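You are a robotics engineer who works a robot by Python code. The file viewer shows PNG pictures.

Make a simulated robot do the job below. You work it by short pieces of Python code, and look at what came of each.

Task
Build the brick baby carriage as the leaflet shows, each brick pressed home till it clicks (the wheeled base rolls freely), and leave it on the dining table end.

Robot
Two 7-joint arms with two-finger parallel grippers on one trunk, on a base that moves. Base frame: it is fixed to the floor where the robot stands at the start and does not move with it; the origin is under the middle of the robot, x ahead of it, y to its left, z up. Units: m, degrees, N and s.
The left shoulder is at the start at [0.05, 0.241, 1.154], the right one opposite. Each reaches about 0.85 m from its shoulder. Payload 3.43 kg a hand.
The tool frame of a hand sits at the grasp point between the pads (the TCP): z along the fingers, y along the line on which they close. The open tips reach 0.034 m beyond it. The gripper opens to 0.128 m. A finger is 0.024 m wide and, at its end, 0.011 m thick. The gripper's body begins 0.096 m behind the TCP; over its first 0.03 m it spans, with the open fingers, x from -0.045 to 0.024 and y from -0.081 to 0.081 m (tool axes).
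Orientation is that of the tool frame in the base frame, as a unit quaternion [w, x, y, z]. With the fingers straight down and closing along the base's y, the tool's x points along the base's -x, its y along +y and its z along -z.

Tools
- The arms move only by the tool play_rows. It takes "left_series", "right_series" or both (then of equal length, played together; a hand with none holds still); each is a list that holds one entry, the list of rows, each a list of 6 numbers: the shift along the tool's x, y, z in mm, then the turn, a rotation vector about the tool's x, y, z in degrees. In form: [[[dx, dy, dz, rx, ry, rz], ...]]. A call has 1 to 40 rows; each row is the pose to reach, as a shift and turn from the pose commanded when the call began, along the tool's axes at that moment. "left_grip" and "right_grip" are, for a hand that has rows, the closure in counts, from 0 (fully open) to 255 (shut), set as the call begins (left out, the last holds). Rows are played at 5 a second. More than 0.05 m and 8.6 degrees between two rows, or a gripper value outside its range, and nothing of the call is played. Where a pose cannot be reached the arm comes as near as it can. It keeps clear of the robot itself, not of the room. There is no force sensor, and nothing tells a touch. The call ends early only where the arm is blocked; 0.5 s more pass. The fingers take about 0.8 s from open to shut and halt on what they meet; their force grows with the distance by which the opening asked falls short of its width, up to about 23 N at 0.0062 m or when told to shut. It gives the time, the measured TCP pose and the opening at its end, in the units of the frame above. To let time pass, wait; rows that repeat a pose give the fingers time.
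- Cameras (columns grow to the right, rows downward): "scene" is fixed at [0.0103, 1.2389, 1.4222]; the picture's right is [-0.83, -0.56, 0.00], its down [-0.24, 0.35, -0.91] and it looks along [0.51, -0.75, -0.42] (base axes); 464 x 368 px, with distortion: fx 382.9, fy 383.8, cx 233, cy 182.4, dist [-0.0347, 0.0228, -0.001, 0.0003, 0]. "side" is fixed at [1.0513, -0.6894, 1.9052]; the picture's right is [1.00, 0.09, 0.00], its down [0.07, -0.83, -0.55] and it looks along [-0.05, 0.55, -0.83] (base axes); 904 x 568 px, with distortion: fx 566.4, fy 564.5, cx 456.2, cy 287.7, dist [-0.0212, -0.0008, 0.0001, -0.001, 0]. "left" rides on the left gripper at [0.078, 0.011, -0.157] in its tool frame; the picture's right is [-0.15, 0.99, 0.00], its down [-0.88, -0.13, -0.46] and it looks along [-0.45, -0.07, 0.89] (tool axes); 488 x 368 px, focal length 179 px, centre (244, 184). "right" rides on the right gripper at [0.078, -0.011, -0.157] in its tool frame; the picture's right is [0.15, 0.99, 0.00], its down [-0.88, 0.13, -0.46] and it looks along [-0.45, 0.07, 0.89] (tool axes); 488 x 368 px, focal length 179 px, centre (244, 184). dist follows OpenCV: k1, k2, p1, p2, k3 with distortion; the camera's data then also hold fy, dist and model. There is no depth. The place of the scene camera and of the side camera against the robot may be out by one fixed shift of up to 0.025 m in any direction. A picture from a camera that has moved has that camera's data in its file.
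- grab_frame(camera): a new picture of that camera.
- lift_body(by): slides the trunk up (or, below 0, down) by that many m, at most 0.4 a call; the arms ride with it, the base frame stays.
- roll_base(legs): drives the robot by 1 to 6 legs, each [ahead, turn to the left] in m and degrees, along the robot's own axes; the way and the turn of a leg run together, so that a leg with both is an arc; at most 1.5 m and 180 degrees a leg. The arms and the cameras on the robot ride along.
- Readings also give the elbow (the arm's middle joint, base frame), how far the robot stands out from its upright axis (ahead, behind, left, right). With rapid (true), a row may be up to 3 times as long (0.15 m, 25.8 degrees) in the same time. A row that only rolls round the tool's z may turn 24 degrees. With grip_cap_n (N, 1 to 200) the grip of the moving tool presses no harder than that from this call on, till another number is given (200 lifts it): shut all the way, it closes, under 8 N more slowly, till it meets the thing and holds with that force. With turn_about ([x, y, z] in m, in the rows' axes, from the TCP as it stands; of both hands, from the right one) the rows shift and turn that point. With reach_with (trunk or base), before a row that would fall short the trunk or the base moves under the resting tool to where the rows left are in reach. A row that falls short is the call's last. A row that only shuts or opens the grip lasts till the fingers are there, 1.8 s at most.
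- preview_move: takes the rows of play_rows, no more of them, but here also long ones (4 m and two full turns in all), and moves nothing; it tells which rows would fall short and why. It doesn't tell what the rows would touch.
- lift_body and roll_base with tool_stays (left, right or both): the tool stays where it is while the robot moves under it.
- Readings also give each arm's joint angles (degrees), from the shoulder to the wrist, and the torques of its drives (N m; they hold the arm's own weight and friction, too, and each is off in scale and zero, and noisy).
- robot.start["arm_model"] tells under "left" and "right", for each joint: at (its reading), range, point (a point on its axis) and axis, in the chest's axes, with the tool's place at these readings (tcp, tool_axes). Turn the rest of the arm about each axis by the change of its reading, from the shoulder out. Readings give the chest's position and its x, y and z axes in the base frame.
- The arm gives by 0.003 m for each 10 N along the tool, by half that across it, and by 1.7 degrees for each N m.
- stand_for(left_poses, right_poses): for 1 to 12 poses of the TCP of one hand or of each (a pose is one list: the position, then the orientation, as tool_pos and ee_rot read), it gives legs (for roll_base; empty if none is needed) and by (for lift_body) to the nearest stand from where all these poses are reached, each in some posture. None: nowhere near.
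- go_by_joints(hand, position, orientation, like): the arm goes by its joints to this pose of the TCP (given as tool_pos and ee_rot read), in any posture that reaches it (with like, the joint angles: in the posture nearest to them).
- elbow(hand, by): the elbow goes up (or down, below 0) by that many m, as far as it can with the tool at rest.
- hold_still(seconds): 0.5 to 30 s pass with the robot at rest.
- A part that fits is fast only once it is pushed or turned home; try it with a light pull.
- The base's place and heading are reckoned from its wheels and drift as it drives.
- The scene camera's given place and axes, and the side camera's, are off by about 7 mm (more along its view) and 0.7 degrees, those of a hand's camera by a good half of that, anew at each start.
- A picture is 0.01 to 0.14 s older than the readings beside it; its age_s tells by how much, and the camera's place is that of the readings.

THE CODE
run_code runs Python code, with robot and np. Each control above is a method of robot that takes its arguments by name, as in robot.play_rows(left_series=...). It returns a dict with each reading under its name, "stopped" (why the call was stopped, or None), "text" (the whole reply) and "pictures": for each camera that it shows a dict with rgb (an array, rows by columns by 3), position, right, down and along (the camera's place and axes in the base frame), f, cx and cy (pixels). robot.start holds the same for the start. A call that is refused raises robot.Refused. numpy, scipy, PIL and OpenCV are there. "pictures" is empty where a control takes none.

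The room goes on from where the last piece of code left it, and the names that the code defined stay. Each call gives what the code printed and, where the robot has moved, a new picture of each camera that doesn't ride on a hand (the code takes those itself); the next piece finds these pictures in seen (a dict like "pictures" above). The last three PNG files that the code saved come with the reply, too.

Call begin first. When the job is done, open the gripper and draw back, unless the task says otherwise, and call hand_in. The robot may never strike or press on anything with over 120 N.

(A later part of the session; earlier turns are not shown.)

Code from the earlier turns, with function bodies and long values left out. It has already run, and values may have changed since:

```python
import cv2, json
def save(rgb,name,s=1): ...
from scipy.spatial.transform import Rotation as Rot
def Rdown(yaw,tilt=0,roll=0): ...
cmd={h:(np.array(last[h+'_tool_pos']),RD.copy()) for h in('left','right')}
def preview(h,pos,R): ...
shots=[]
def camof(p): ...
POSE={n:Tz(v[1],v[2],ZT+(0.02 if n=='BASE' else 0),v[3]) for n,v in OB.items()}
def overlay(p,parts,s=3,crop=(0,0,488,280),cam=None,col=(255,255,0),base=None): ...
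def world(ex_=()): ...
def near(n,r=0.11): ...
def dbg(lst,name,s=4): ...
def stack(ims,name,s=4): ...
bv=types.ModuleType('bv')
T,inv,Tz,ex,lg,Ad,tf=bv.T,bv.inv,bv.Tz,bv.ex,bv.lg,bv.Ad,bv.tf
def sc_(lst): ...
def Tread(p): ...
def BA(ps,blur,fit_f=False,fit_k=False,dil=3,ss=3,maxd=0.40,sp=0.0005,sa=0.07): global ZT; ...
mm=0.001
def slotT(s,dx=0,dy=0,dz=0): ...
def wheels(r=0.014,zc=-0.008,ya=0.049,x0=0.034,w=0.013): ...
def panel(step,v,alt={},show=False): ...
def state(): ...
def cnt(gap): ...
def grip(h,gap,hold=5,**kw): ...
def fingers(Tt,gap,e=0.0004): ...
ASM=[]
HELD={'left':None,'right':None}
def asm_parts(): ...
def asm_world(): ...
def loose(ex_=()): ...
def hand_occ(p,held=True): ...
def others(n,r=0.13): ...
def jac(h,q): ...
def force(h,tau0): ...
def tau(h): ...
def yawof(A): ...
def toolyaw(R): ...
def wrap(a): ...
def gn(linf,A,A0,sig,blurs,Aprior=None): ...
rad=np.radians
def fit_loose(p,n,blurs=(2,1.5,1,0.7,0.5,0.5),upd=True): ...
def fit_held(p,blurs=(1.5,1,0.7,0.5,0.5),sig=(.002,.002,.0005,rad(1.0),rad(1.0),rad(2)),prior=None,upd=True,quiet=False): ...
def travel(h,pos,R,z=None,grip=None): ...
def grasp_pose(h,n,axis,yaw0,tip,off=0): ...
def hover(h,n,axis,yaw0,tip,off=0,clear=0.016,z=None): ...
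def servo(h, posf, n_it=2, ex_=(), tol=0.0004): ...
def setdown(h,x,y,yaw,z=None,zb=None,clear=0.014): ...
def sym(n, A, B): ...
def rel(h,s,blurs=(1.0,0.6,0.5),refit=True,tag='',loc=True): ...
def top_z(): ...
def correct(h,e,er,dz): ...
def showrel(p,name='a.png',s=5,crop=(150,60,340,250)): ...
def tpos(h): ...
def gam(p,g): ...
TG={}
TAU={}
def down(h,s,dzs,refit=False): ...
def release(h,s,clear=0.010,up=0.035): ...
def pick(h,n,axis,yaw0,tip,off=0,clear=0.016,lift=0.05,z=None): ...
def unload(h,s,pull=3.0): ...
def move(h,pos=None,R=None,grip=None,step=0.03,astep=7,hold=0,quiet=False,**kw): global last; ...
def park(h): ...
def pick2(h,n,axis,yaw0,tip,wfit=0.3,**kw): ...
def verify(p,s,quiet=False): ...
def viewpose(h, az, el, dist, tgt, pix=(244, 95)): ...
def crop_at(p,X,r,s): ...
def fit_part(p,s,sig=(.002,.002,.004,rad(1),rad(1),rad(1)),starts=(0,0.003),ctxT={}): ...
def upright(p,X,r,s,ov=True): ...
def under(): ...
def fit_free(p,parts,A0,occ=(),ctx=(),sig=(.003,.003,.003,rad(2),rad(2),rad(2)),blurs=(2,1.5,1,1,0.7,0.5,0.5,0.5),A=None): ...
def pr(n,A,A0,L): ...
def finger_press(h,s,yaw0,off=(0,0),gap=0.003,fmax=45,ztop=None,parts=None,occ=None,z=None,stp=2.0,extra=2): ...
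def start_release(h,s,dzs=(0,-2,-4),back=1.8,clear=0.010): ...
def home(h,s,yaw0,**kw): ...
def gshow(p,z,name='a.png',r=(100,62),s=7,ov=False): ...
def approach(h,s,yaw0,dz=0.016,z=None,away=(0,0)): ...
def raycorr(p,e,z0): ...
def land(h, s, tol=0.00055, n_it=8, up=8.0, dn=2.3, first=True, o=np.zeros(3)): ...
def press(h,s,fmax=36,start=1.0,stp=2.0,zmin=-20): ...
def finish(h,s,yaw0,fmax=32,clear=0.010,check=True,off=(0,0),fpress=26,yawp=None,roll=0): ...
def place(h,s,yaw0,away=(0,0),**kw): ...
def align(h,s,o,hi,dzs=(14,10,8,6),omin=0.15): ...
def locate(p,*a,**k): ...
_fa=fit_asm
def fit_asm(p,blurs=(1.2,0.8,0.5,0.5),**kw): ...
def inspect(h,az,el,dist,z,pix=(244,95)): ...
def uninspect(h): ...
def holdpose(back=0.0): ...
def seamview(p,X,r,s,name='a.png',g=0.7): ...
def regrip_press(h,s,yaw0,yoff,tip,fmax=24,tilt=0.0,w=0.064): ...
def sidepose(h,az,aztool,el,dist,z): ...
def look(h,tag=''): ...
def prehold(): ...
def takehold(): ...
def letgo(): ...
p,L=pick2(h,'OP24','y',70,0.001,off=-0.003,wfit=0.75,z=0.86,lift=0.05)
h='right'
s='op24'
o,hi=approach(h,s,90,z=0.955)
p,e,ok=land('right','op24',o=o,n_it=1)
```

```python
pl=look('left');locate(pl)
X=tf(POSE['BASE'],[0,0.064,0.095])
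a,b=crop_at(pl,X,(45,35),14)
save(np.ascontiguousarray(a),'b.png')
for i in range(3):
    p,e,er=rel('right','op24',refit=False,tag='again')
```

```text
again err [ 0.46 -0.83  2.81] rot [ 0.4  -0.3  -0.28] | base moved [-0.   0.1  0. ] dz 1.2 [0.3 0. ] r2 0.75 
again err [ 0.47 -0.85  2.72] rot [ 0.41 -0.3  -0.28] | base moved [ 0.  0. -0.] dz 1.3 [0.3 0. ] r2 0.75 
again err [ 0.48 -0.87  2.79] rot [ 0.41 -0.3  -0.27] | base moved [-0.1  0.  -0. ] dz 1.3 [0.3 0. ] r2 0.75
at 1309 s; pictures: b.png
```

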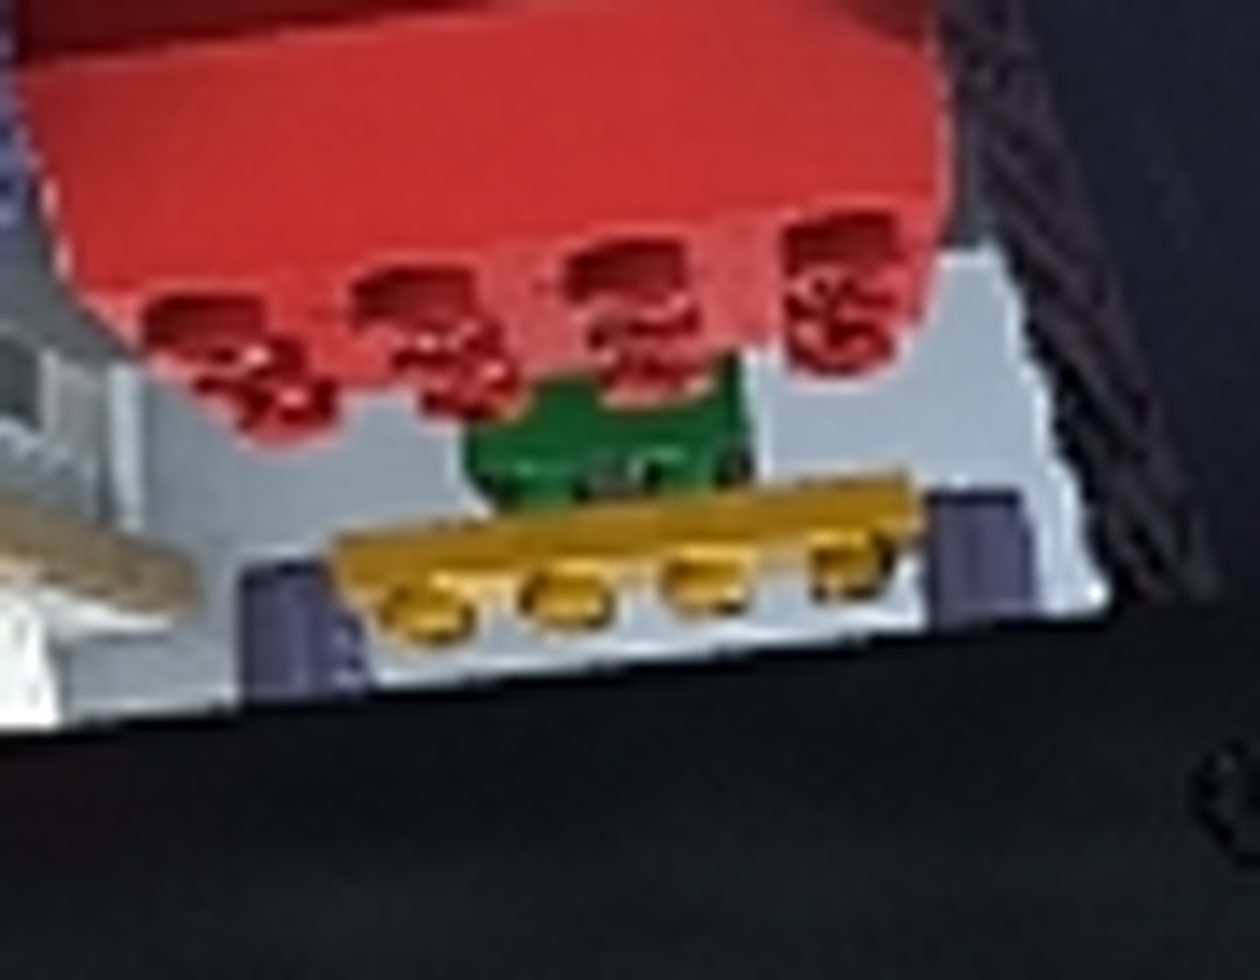

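```python
p,e,ok=land('right','op24',o=o,n_it=3,first=False)
print(ok)
pl=look('left');locate(pl)
a,b=crop_at(pl,X,(45,35),14)
save(np.ascontiguousarray(a),'b.png')
```

```text
up err [ 0.81 -0.49  7.72] rot [ 0.34 -0.33 -0.22] | base moved [ 0.4 -0.2 -0.1] dz 1.3 [ 0.2 -0. ] r2 0.69 
 up err [-0.17  0.93  6.96] rot [ 0.19 -0.35 -0.28] | base moved [-0.3 -0.4  0.1] dz 1.2 [ 0.1 -0. ] r2 0.66 
land F [0. 1. 0.] err [-0.61 -0.81  2.94] rot [ 0.36 -0.35 -0.32] | base moved [-0.   0.7  0. ] dz 1.3 [0.3 0. ] r2 0.75 
land F [1. 1. 2.] err [-0.61 -0.96  2.8 ] rot [ 0.46 -0.33 -0.25] | base moved [ 0.1  0.1 -0.1] dz 1.2 [0.3 0. ] r2 0.76 
    corrected [-0.57 -1.34]
 up err [-0.3   0.38  6.8 ] rot [ 0.19 -0.34 -0.31] | base moved [-0.4 -0.2  0.1] dz 1.2 [ 0.1 -0. ] r2 0.70 
 up err [0.45 1.65 7.2 ] rot [ 0.18 -0.3  -0.23] | base moved [ 0.3 -0.8 -0.1] dz 0.9 [ 0. -0.] r2 0.62 
land F [ 1. -0.  3.] err [-0.59 -0.56  2.31] rot [ 0.46 -0.36 -0.34] | base moved [ 0.4  0.8 -0. ] dz 1.0 [0.3 0. ] r2 0.76 
    corrected [-0.53 -1.14]
 up err [-0.76  0.69  6.22] rot [ 0.31 -0.37 -0.24] | base moved [ 0.1 -0.3 -0. ] dz 1.0 [ 0.1 -0. ] r2 0.71 
 up err [-0.13  1.94  8.37] rot [ 0.1  -0.35 -0.34] | base moved [-0.7 -0.1  0.1] dz 1.0 [ 0. -0.] r2 0.61 
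land F [1. 2. 3.] err [-0.82  0.3   2.97] rot [ 0.6  -0.41 -0.47] | base moved [ 0.  -0.   0.1] dz 1.3 [ 0.3 -0. ] r2 0.71 
    corrected [-0.79 -0.02]
False
at 1321 s; pictures: scene, side, b.png
```

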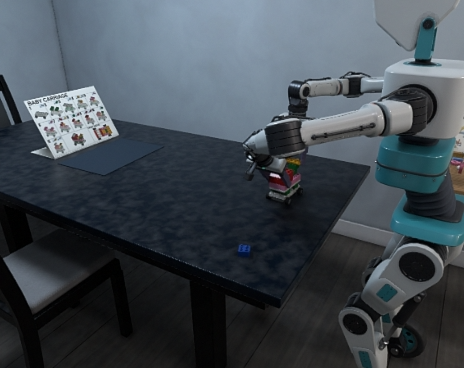

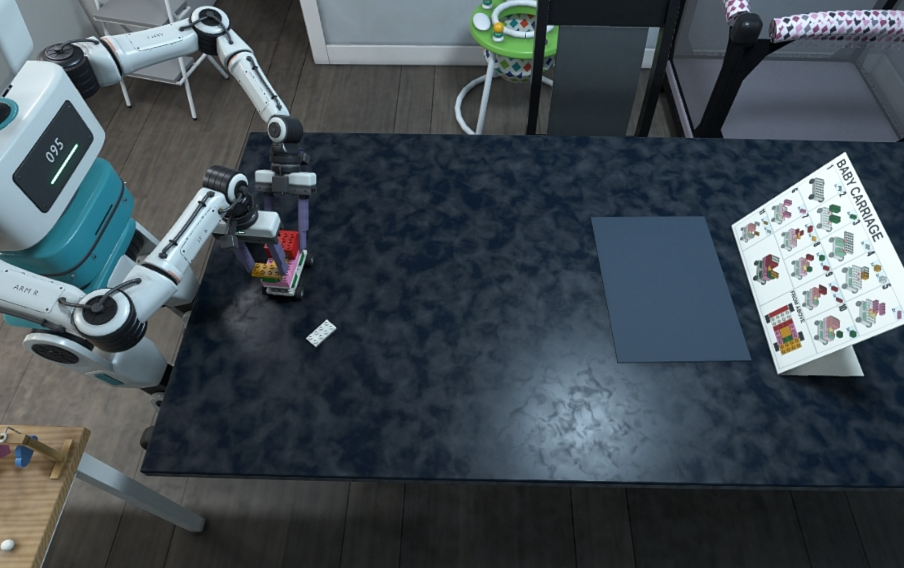

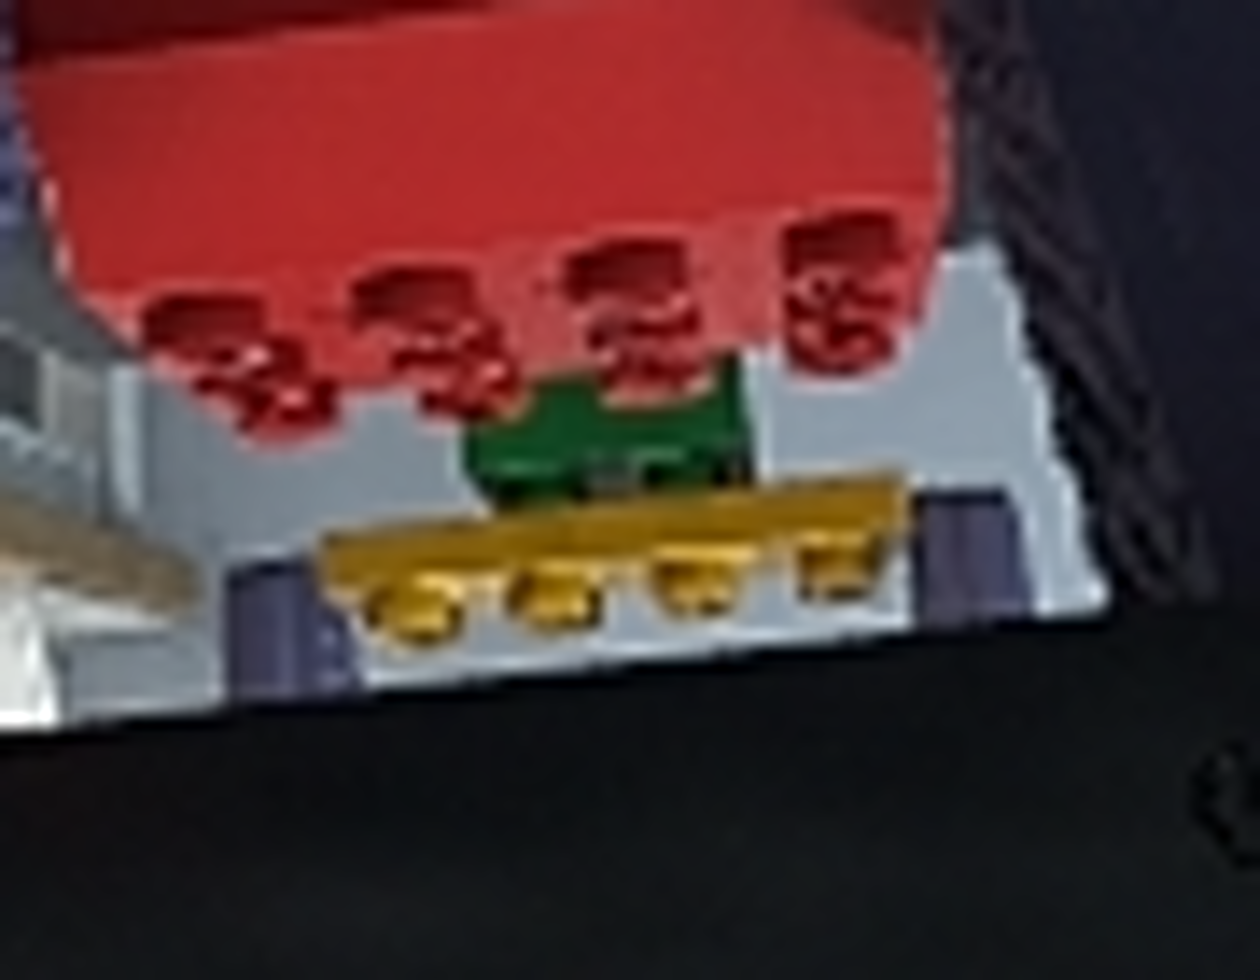

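```python
h='right';s='op24'
def lmeas(ref=None):
    pl=look('left');im=pl['rgb'].astype(np.float32)
    f=im[...,0]+im[...,1]-2*im[...,2]
    return f
from scipy import ndimage as ndi, optimize as opt
u,v=bv.cproj(camof(pl),X)[0];print(u,v)
def yel(im):
    im=im.astype(np.float32);return np.clip((im[...,1]-im[...,2])/(im.sum(2)+30)*3,-0.1,0.9)*(im[...,0]>im[...,1]*0.9)
REF=ndi.gaussian_filter(yel(pl['rgb']),0.8)
ys,xs=np.mgrid[int(v)-3:int(v)+14,int(u)-26:int(u)+26]
def lshift():
    q=look('left');cur=ndi.gaussian_filter(yel(q['rgb']),0.8)
    f=lambda d:(ndi.map_coordinates(cur,[ys+d[1],xs+d[0]],order=3)*d[2]-REF[ys,xs]).ravel()
    d=opt.least_squares(f,[0,0,1.]).x;c,s_=np.cos(rad(6.7)),np.sin(rad(6.7))
    return np.array([d[0]*c-d[1]*s_,d[0]*s_+d[1]*c])*1.53,q
print(lshift()[0])
c0=cmd[h][0].copy();print(c0-TG[h])
for dy in(-0.4,-0.8,-1.2):
    move(h,c0+[0,dy*mm,0],quiet=True,hold=2,step=0.001)
    F=force(h,TAU[h]);p,e,er=rel(h,s,refit=False,tag='dy %.1f F %s L %s'%(dy,F.round(0),lshift()[0].round(2)))
```

```text
251.2123614853415 224.61118529053468
[-0.00458444  0.00219334]
[-3.92619840e-04 -1.15705394e-05  2.30000000e-03]
dy -0.4 F [1. 0. 4.] L [0.02 0.  ] err [-0.8   0.67  2.83] rot [ 0.48 -0.39 -0.42] | base moved [-0.1 -0.1  0. ] dz 1.3 [ 0.2 -0. ] r2 0.69 
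dy -0.8 F [0. 3. 3.] L [ 0.01 -0.04] err [-0.59  0.17  2.38] rot [ 0.62 -0.28 -0.22] | base moved [ 0.5  0.4 -0.2] dz 1.2 [ 0.3 -0. ] r2 0.76 
dy -1.2 F [0. 2. 3.] L [ 0.01 -0.04] err [-0.56 -0.11  2.57] rot [ 0.64 -0.24 -0.21] | base moved [-0.1  0.1  0. ] dz 1.1 [ 0.3 -0. ] r2 0.77
at 1324 s; pictures: scene, side
```

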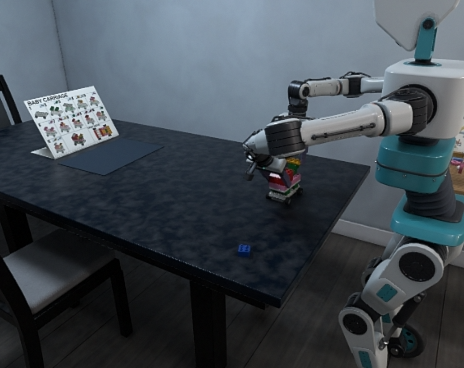

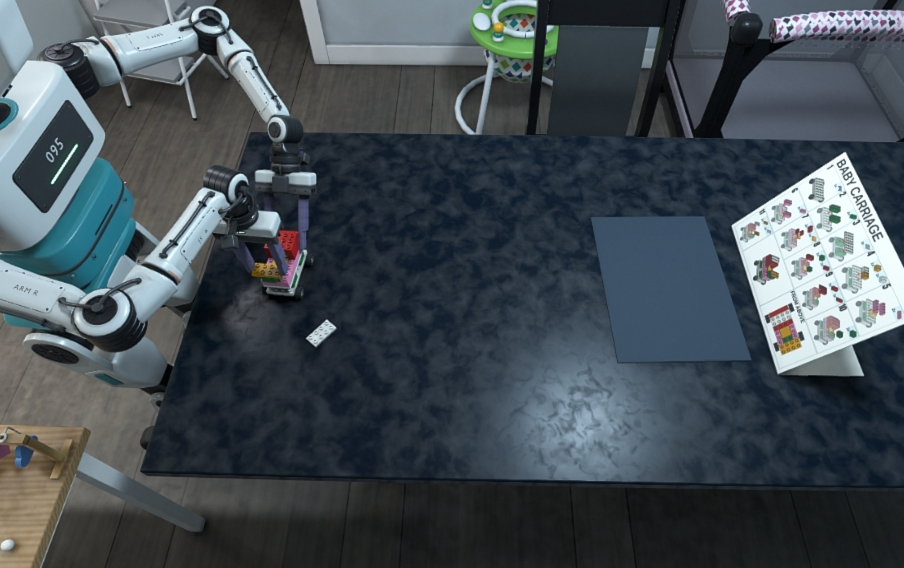

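```python
S=[q for q in shots if q['tag']=='rel op24'];print(len(S))
Ls=[q for q in shots[-40:] if q['cam']=='left'];print([q['tag'] for q in Ls])
def lsh(q):
    cur=ndi.gaussian_filter(yel(q['rgb']),0.8)
    f=lambda d:(ndi.map_coordinates(cur,[ys+d[1],xs+d[0]],order=3)*d[2]-REF[ys,xs]).ravel()
    d=opt.least_squares(f,[0,0,1.]).x;c,s_=np.cos(rad(6.7)),np.sin(rad(6.7))
    return np.array([d[0]*c-d[1]*s_,d[0]*s_+d[1]*c])*1.53
for q in Ls[-7:]: print(lsh(q).round(2))
```

```text
23
['', '', '', '', '', '', '', '', '', '']
[-3.39 -0.17]
[1.1  0.22]
[0. 0.]
[-0.  0.]
[0.02 0.  ]
[ 0.01 -0.04]
[ 0.01 -0.04]
at 1324 s; pictures: none, as the robot has not moved
```

```python
Bsave=POSE['BASE'].copy()
def freefit(q):
    q=dict(q);q['T']=q['T'].copy();POSE['BASE']=Bsave.copy()
    L=_fa(q,(1.0,0.6,0.5,0.5),sig=(.004,.004,.004,rad(.3),rad(.3),rad(2)))
    A=q['T']@HELD['right'][1];B=sym('OP24',A,POSE['BASE']@slotT('op24'))
    e=(A[:3,3]-B[:3,3]);er=Rot.from_matrix(A[:3,:3]@B[:3,:3].T).as_rotvec(degrees=True)
    POSE['BASE']=Bsave.copy();return e*1000,er,L['r2']
S=[q for q in shots[-45:] if q['tag']=='rel op24']
for i,q in enumerate(S):
    if i>=5: e_,er_,r2=freefit(q);print(i,e_.round(2),er_.round(2),'%.2f'%r2)
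```

```text
5 [-0.42  1.16  5.02] [-0.   -0.5   0.13] 0.65
6 [ 0.58 -1.82  1.82] [ 1.54 -0.28 -0.19] 0.77
7 [ 0.46 -1.84  1.88] [ 1.54 -0.34 -0.27] 0.77
8 [ 0.52 -1.83  1.82] [ 1.55 -0.32 -0.23] 0.77
9 [ 0.54 -1.84  1.83] [ 1.56 -0.31 -0.21] 0.77
10 [0.78 1.46 4.9 ] [ 0.29 -0.48 -0.13] 0.63
11 [-0.31  1.34  4.73] [ 0.27 -0.41 -0.35] 0.70
12 [-0.43 -1.77  1.87] [ 1.5  -0.32 -0.14] 0.78
13 [-0.46 -1.7   1.8 ] [ 1.52 -0.27 -0.12] 0.77
14 [-0.08  2.19  4.95] [ 0.15 -0.43 -0.03] 0.64
15 [0.14 2.78 5.38] [ 0.02 -0.61 -0.33] 0.61
16 [-0.37 -1.62  1.84] [ 1.51 -0.29 -0.16] 0.78
17 [-1.08  1.39  4.86] [ 0.38 -0.64 -0.4 ] 0.71
18 [-0.22  3.04  6.3 ] [-0.06 -0.58 -0.28] 0.61
19 [-0.97  0.66  0.86] [ 1.31 -0.6  -0.53] 0.69
20 [-0.69 -0.97  1.94] [ 1.73 -0.52 -0.23] 0.78
21 [-0.44 -0.94  1.97] [ 1.66 -0.3  -0.06] 0.78
22 [-0.56 -0.33  1.37] [ 1.63 -0.35 -0.16] 0.74
at 1324 s; pictures: none, as the robot has not moved
```

```python
q1=look('left');r1=look('right')
c1=cmd[h][0].copy()
move(h,c1+[0,0,0.0035],quiet=True,hold=3,step=0.0015)
print(force(h,TAU[h]).round(1))
d,q2=lshift();r2_=look('right');print(d)
a,_=crop_at(pl,X,(60,60),8);
def cr(q,r=(60,60),s=7):
    return cv2.resize(np.ascontiguousarray(q['rgb'][int(v)-r[1]-20:int(v)+r[1]-30,int(u)-r[0]:int(u)+r[0]]),None,fx=s,fy=s,interpolation=cv2.INTER_CUBIC)
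D=dict(rgb=np.clip(128+2*(q2['rgb'].astype(float)/q2['rgb'].mean()*q1['rgb'].mean()-q1['rgb']),0,255).astype(np.uint8))
save(np.hstack([cr(q2),cr(D)]),'a.png')
save(cv2.resize(D['rgb'],None,fx=2,fy=2),'b.png')
def cr2(q): return cv2.resize(np.ascontiguousarray(q['rgb'][130:235,200:290]),None,fx=9,fy=9,interpolation=cv2.INTER_CUBIC)
g=lambda im:(255*(im/255.)**0.7).astype(np.uint8)
save(g(np.hstack([cr2(r1),cr2(r2_)])),'c.png')
```

```text
[ 0.3  1.2 -1.2]
[-0.33809348  2.12479811]
at 1325 s; pictures: scene, side, a.png, b.png, c.png
```

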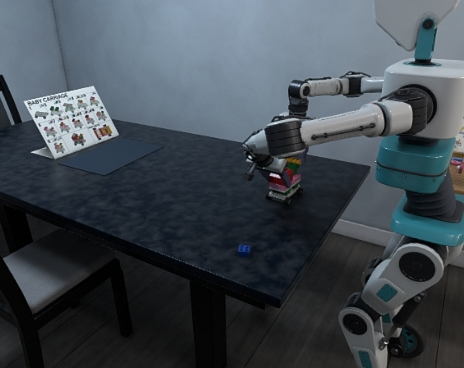

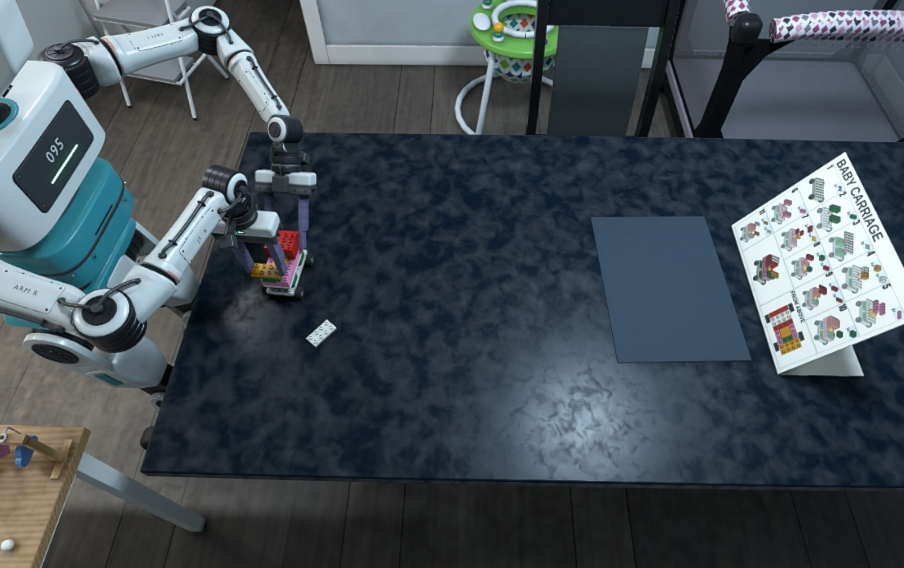

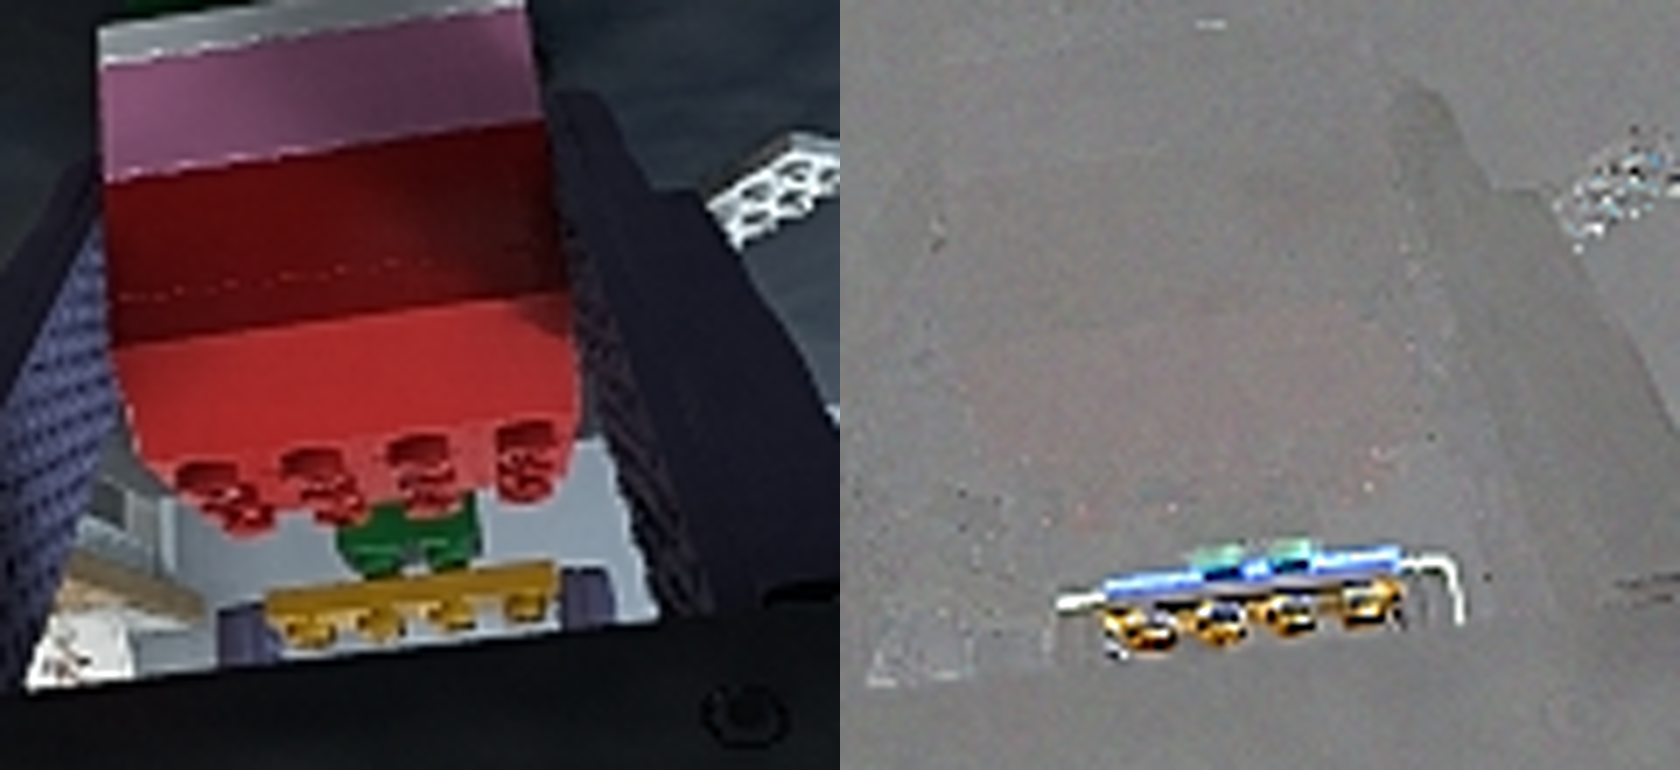

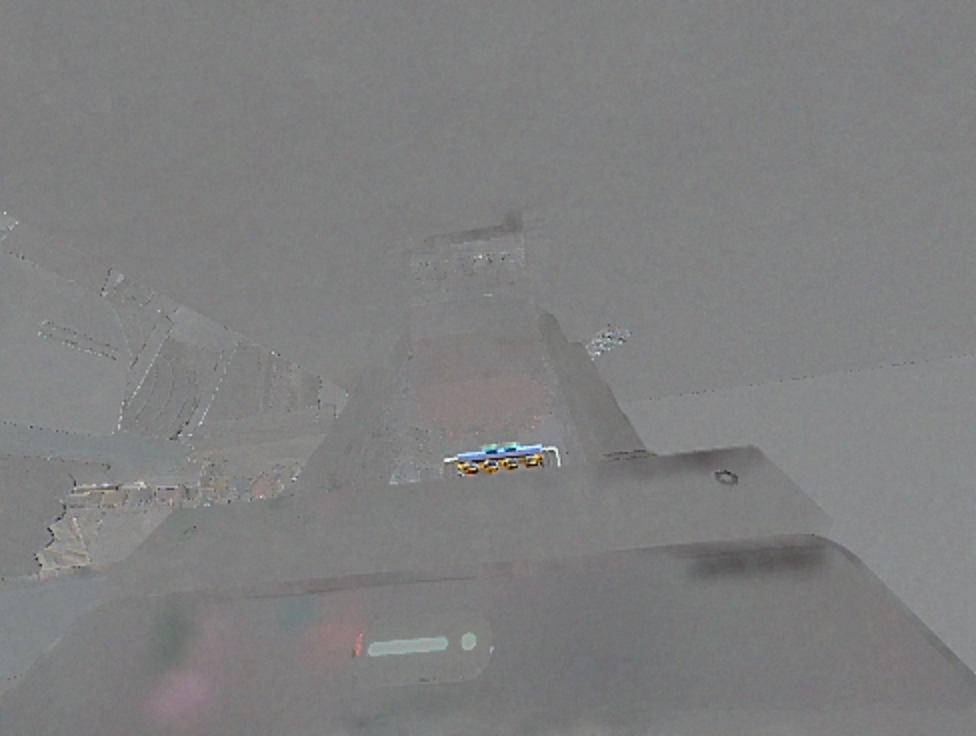

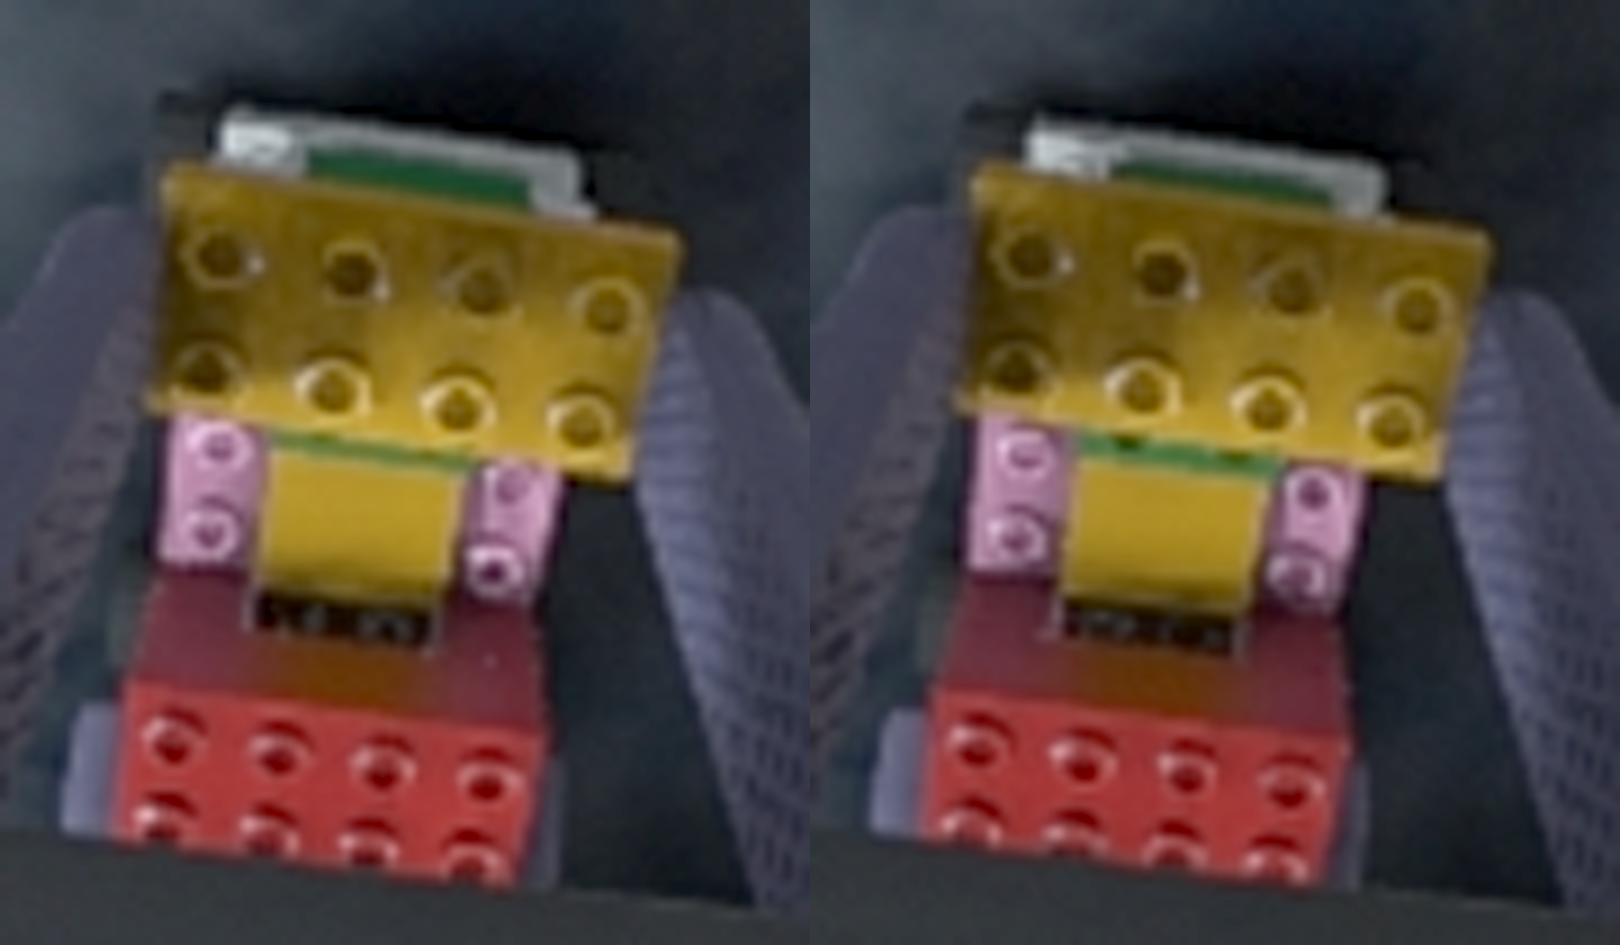

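```python
def feat(im):
    im=im.astype(np.float32);return ndi.gaussian_filter(im/im[130:235,200:290].mean(),(0.9,0.9,0))
RR=feat(r1['rgb']);ry,rx=np.mgrid[184:222,216:262]
def rshift(q=None):
    q=q or look('right');cur=feat(q['rgb'])
    f=lambda d:np.concatenate([(ndi.map_coordinates(cur[...,c],[ry+d[1],rx+d[0]],order=3)*d[2]-RR[ry,rx,c]).ravel() for c in range(3)])
    d=opt.least_squares(f,[0,0,1.]).x
    # plate displacement (world mm) that explains it at equal height
    cam=camof(r1);P=tf(POSE['BASE'],[0,-0.004,0.0096+0.070]);J=np.array([(bv.cproj(cam,P-dd)[0]-bv.cproj(cam,P)[0]) for dd in np.eye(3)[:2]*mm]).T
    return np.linalg.solve(J,d[:2])
S=[q for q in shots[-50:] if q['tag']=='rel op24']
for i in (6,12,13,16,19,20,21,22): print(i,rshift(S[i-23]).round(2))
def trial(c,up=0.0035):
    c_=cmd[h][0].copy();c_[2]=c[2]+up
    if cmd[h][0][2]<c_[2]-1e-4: move(h,c_,quiet=True,hold=1,step=0.002)
    move(h,c+[0,0,up],quiet=True,hold=2,step=0.001);t0=tau(h)
    move(h,c,quiet=True,hold=3,step=0.0012);F=force(h,t0);L=lshift()[0];Rr=rshift()
    print('cmd',((c-c0)*1000).round(2),'F',F.round(1),'left x,z',L.round(2),'right x,y',Rr.round(2));return L,Rr,t0
c=c0+[0,0.0003,-0.0003]
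L,Rr,t0=trial(c)
```

```text
6 [ 0.91 -0.93]
12 [ 0. -0.]
13 [ 0. -0.]
16 [ 0.08 -0.78]
19 [0.05 0.01]
20 [ 0. -0.]
21 [ 0. -0.]
22 [ 0. -0.]
cmd [ 0.   0.3 -0.3] F [ 0.5 -0.5  4. ] left x,z [-0.34 -0.01] right x,y [ 0. -0.]
at 1327 s; pictures: scene, side
```

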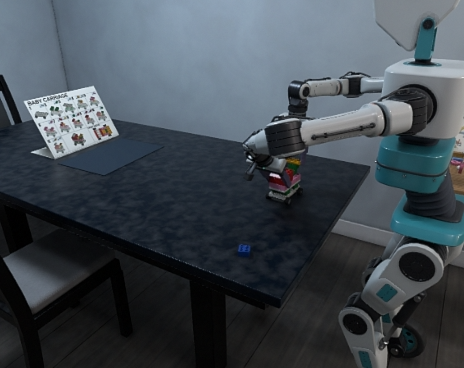

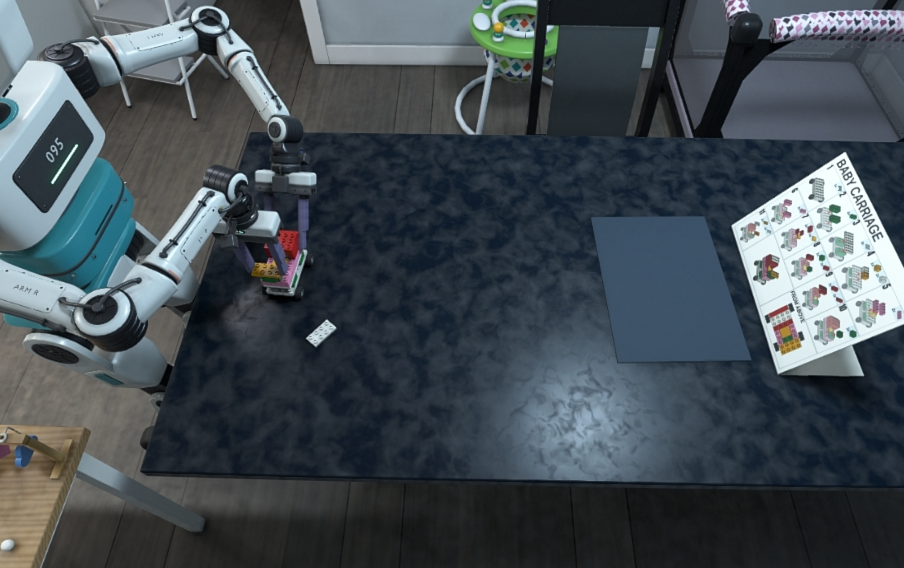

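```python
def feat(im):
    im=im.astype(np.float64);return ndi.gaussian_filter(im/im[130:235,200:290].mean(),(0.9,0.9,0))
RR=feat(r1['rgb'])
def yel(im):
    im=im.astype(np.float64);return np.clip((im[...,1]-im[...,2])/(im.sum(2)+30)*3,-0.1,0.9)*(im[...,0]>im[...,1]*0.9)
REF=ndi.gaussian_filter(yel(pl['rgb']),0.8)
S=[q for q in shots if q['tag']=='rel op24']
for i in (6,12,13,16,19,20,21,22): print(i,rshift(S[i-23]).round(2))
print('now',rshift().round(2),lshift()[0].round(2))
Ls=[q for q in shots[-55:] if q['cam']=='left']
for q in Ls[-11:]: print(lsh(q).round(2))
```

```text
6 [ 1.04 -1.13]
12 [ 0.02 -1.09]
13 [-0.07 -1.02]
16 [ 0.09 -0.92]
19 [0.1  0.02]
20 [ 0.05 -0.01]
21 [-0.03  0.01]
22 [-0.    0.01]
now [-0.3   0.18] [-0.36 -0.02]
[18.68 -5.98]
[1.17 0.26]
[0. 0.]
[-0.01  0.01]
[0.02 0.01]
[ 0.03 -0.04]
[ 0.01 -0.05]
[ 0.04 -0.03]
[-0.43  2.15]
[-0.39 -0.  ]
[-0.36 -0.02]
at 1327 s; pictures: none, as the robot has not moved
```

```python
cur=np.array([-0.33,0.18])
def search(goals):
    global c,cur,t0
    for g_ in goals:
        c=c+np.r_[(np.array(g_)-cur)*mm,0]
        L,Rr,t0=trial(c);cur=np.array([(L[0]+Rr[0])/2,Rr[1]])
        if L[1]<-0.5: print('engaged?');return True
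    return False
search([(0,0.8),(0,1.4)])
```

```text
cmd [ 0.33  0.92 -0.3 ] F [ 0.2 -0.4  6.1] left x,z [ 0.43 -0.04] right x,y [0.58 0.37]
cmd [-0.17  1.95 -0.3 ] F [-0.4 -3.5  3.1] left x,z [ 0.43 -1.24] right x,y [0.62 1.21]
engaged?
at 1333 s; pictures: scene, side
```

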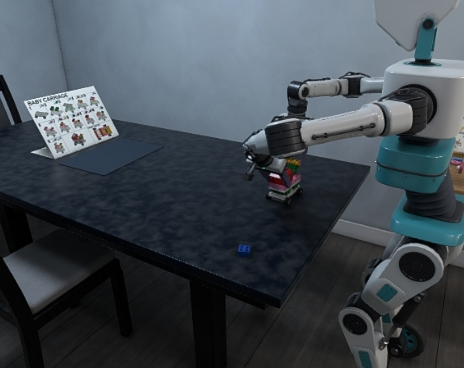

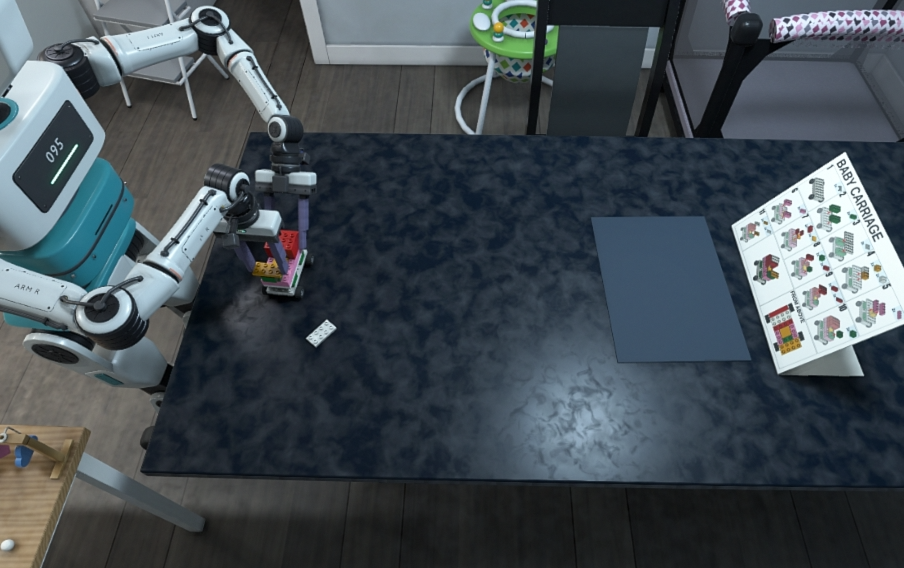

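```python
def lshift(d0=(0,0)):
    q=look('left');cur=ndi.gaussian_filter(yel(q['rgb']),0.8)
    f=lambda d:(ndi.map_coordinates(cur,[ys+d[1],xs+d[0]],order=3)*d[2]-REF[ys,xs]).ravel()
    d=min((opt.least_squares(f,[0,z_,1.]) for z_ in(0,-1.3,-2.6)),key=lambda r:r.cost).x;c,s_=np.cos(rad(6.7)),np.sin(rad(6.7))
    return np.array([d[0]*c-d[1]*s_,d[0]*s_+d[1]*c])*1.53,q
TG[h]=c-[0,0.0003,0.0020];TAU[h]=t0
for dz in np.arange(0.5,-9,-1.5):
    r=move(h,TG[h]+[0,0,dz*mm],quiet=True,hold=2,step=0.002);F=force(h,t0);L,q=lshift()
    print('%.1f'%dz,'F',F.round(1),'left',L.round(2),'right',rshift().round(2))
    if F[2]>17 or r['stopped']: break
pr=look('right')
save(np.hstack([cr(q,s=8)[:880,:810],np.pad(g(cr2(pr))[:880],((0,0),(0,0),(0,0)))]),'a.png')
```

```text
0.5 F [ 0.5 -4.1  6.1] left [ 0.41 -1.4 ] right [0.75 1.13]
-1.0 F [ 1.2 -2.3  8.1] left [ 0.36 -1.45] right [0.76 1.11]
-2.5 F [-0.2 -3.5 11.7] left [ 0.37 -1.78] right [0.79 0.93]
-4.0 F [ 0.4 -2.1 14.1] left [ 0.33 -1.94] right [0.84 0.89]
-5.5 F [-0.2 -3.4 13.6] left [ 0.52 -4.47] right [ 0.87 -1.03]
-7.0 F [ 0.9 -3.4 16.9] left [ 0.47 -4.46] right [ 0.86 -0.97]
-8.5 F [ 0.2 -2.7 21.6] left [ 0.37 -4.46] right [ 0.84 -0.86]
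at 1338 s; pictures: scene, side, a.png
```

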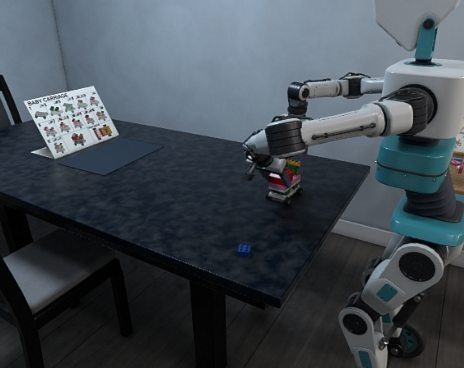

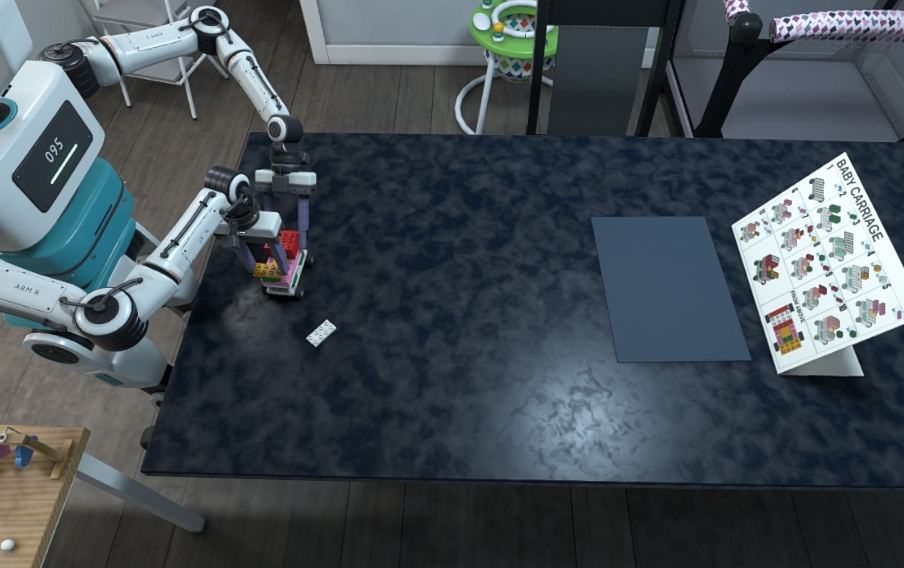

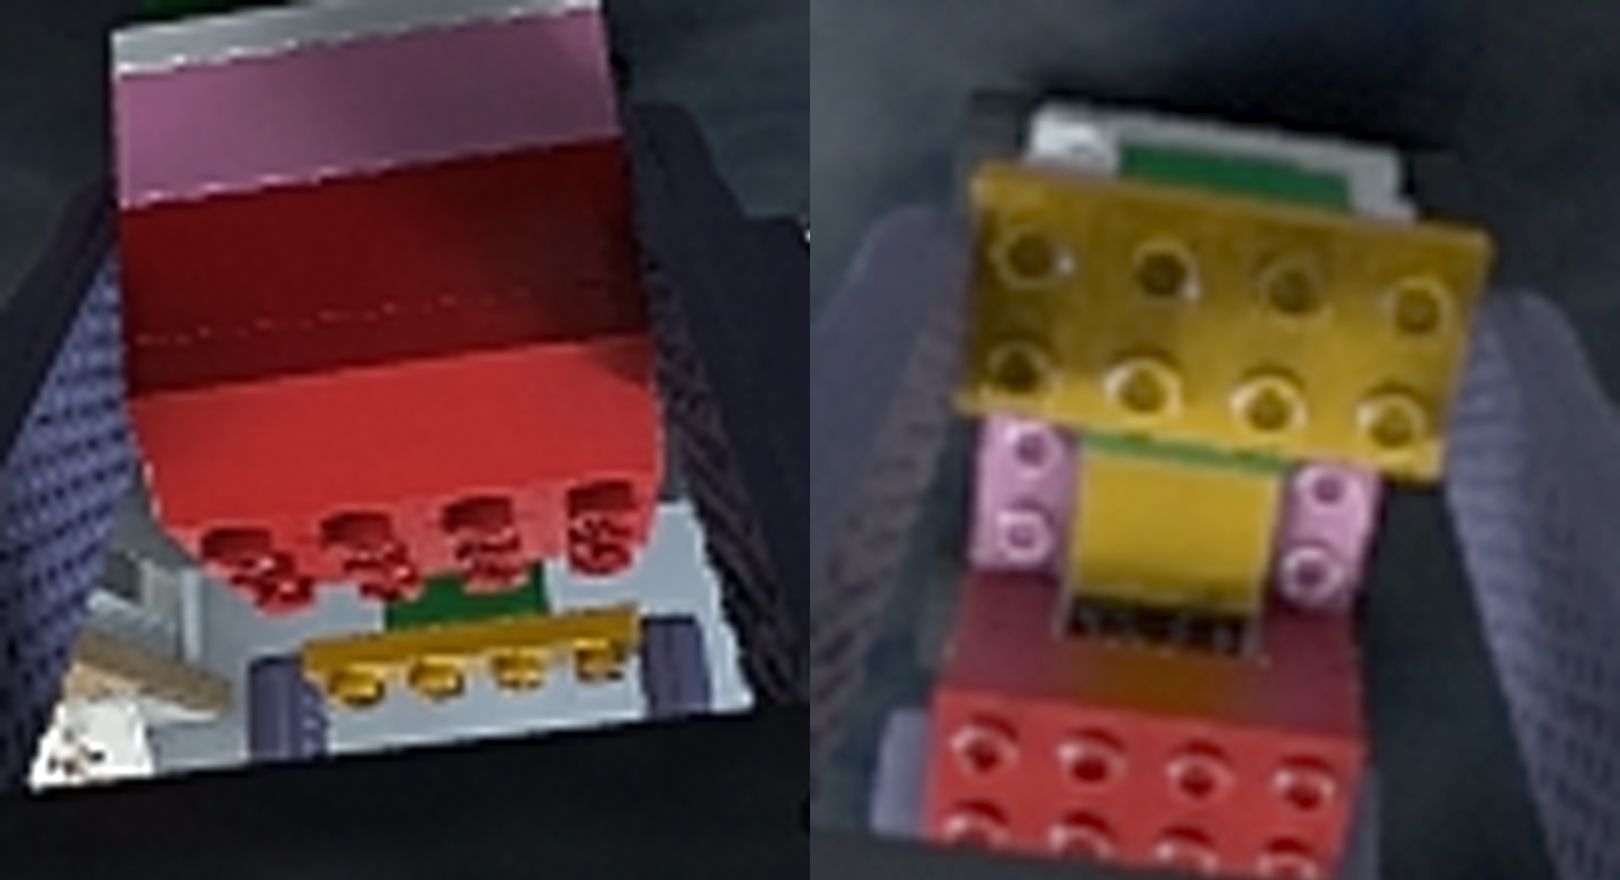

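```python
move(h,TG[h]+[0,-0.0005,-0.001],quiet=True,step=0.003,hold=2);print(force(h,t0).round(1),lshift()[0].round(2))
p=release(h,s,0.010,up=0.03);showrel(p,'a.png',s=4)
L,q=lshift();print(L.round(2));save(cr(q,s=8),'b.png')
print(ASM)
```

```text
[-0.6 -0.7  5. ] [ 0.44 -4.5 ]
 released; base moved [ 0.3  2.1 -0.1] r2 0.77 at [0.5725 0.0473] yaw 178.5
[ 0.49 -4.34]
['g1', 'g2', 'wp2', 'wp1', 'w22', 'y22', 'p14a', 'p14b', 'p24b', 'p24a', 'r12b', 'r12a', 'tile', 'g22a', 'r24a', 'r24b', 'sl', 'g22b', 'op24']
at 1342 s; pictures: scene, side, a.png, b.png
```

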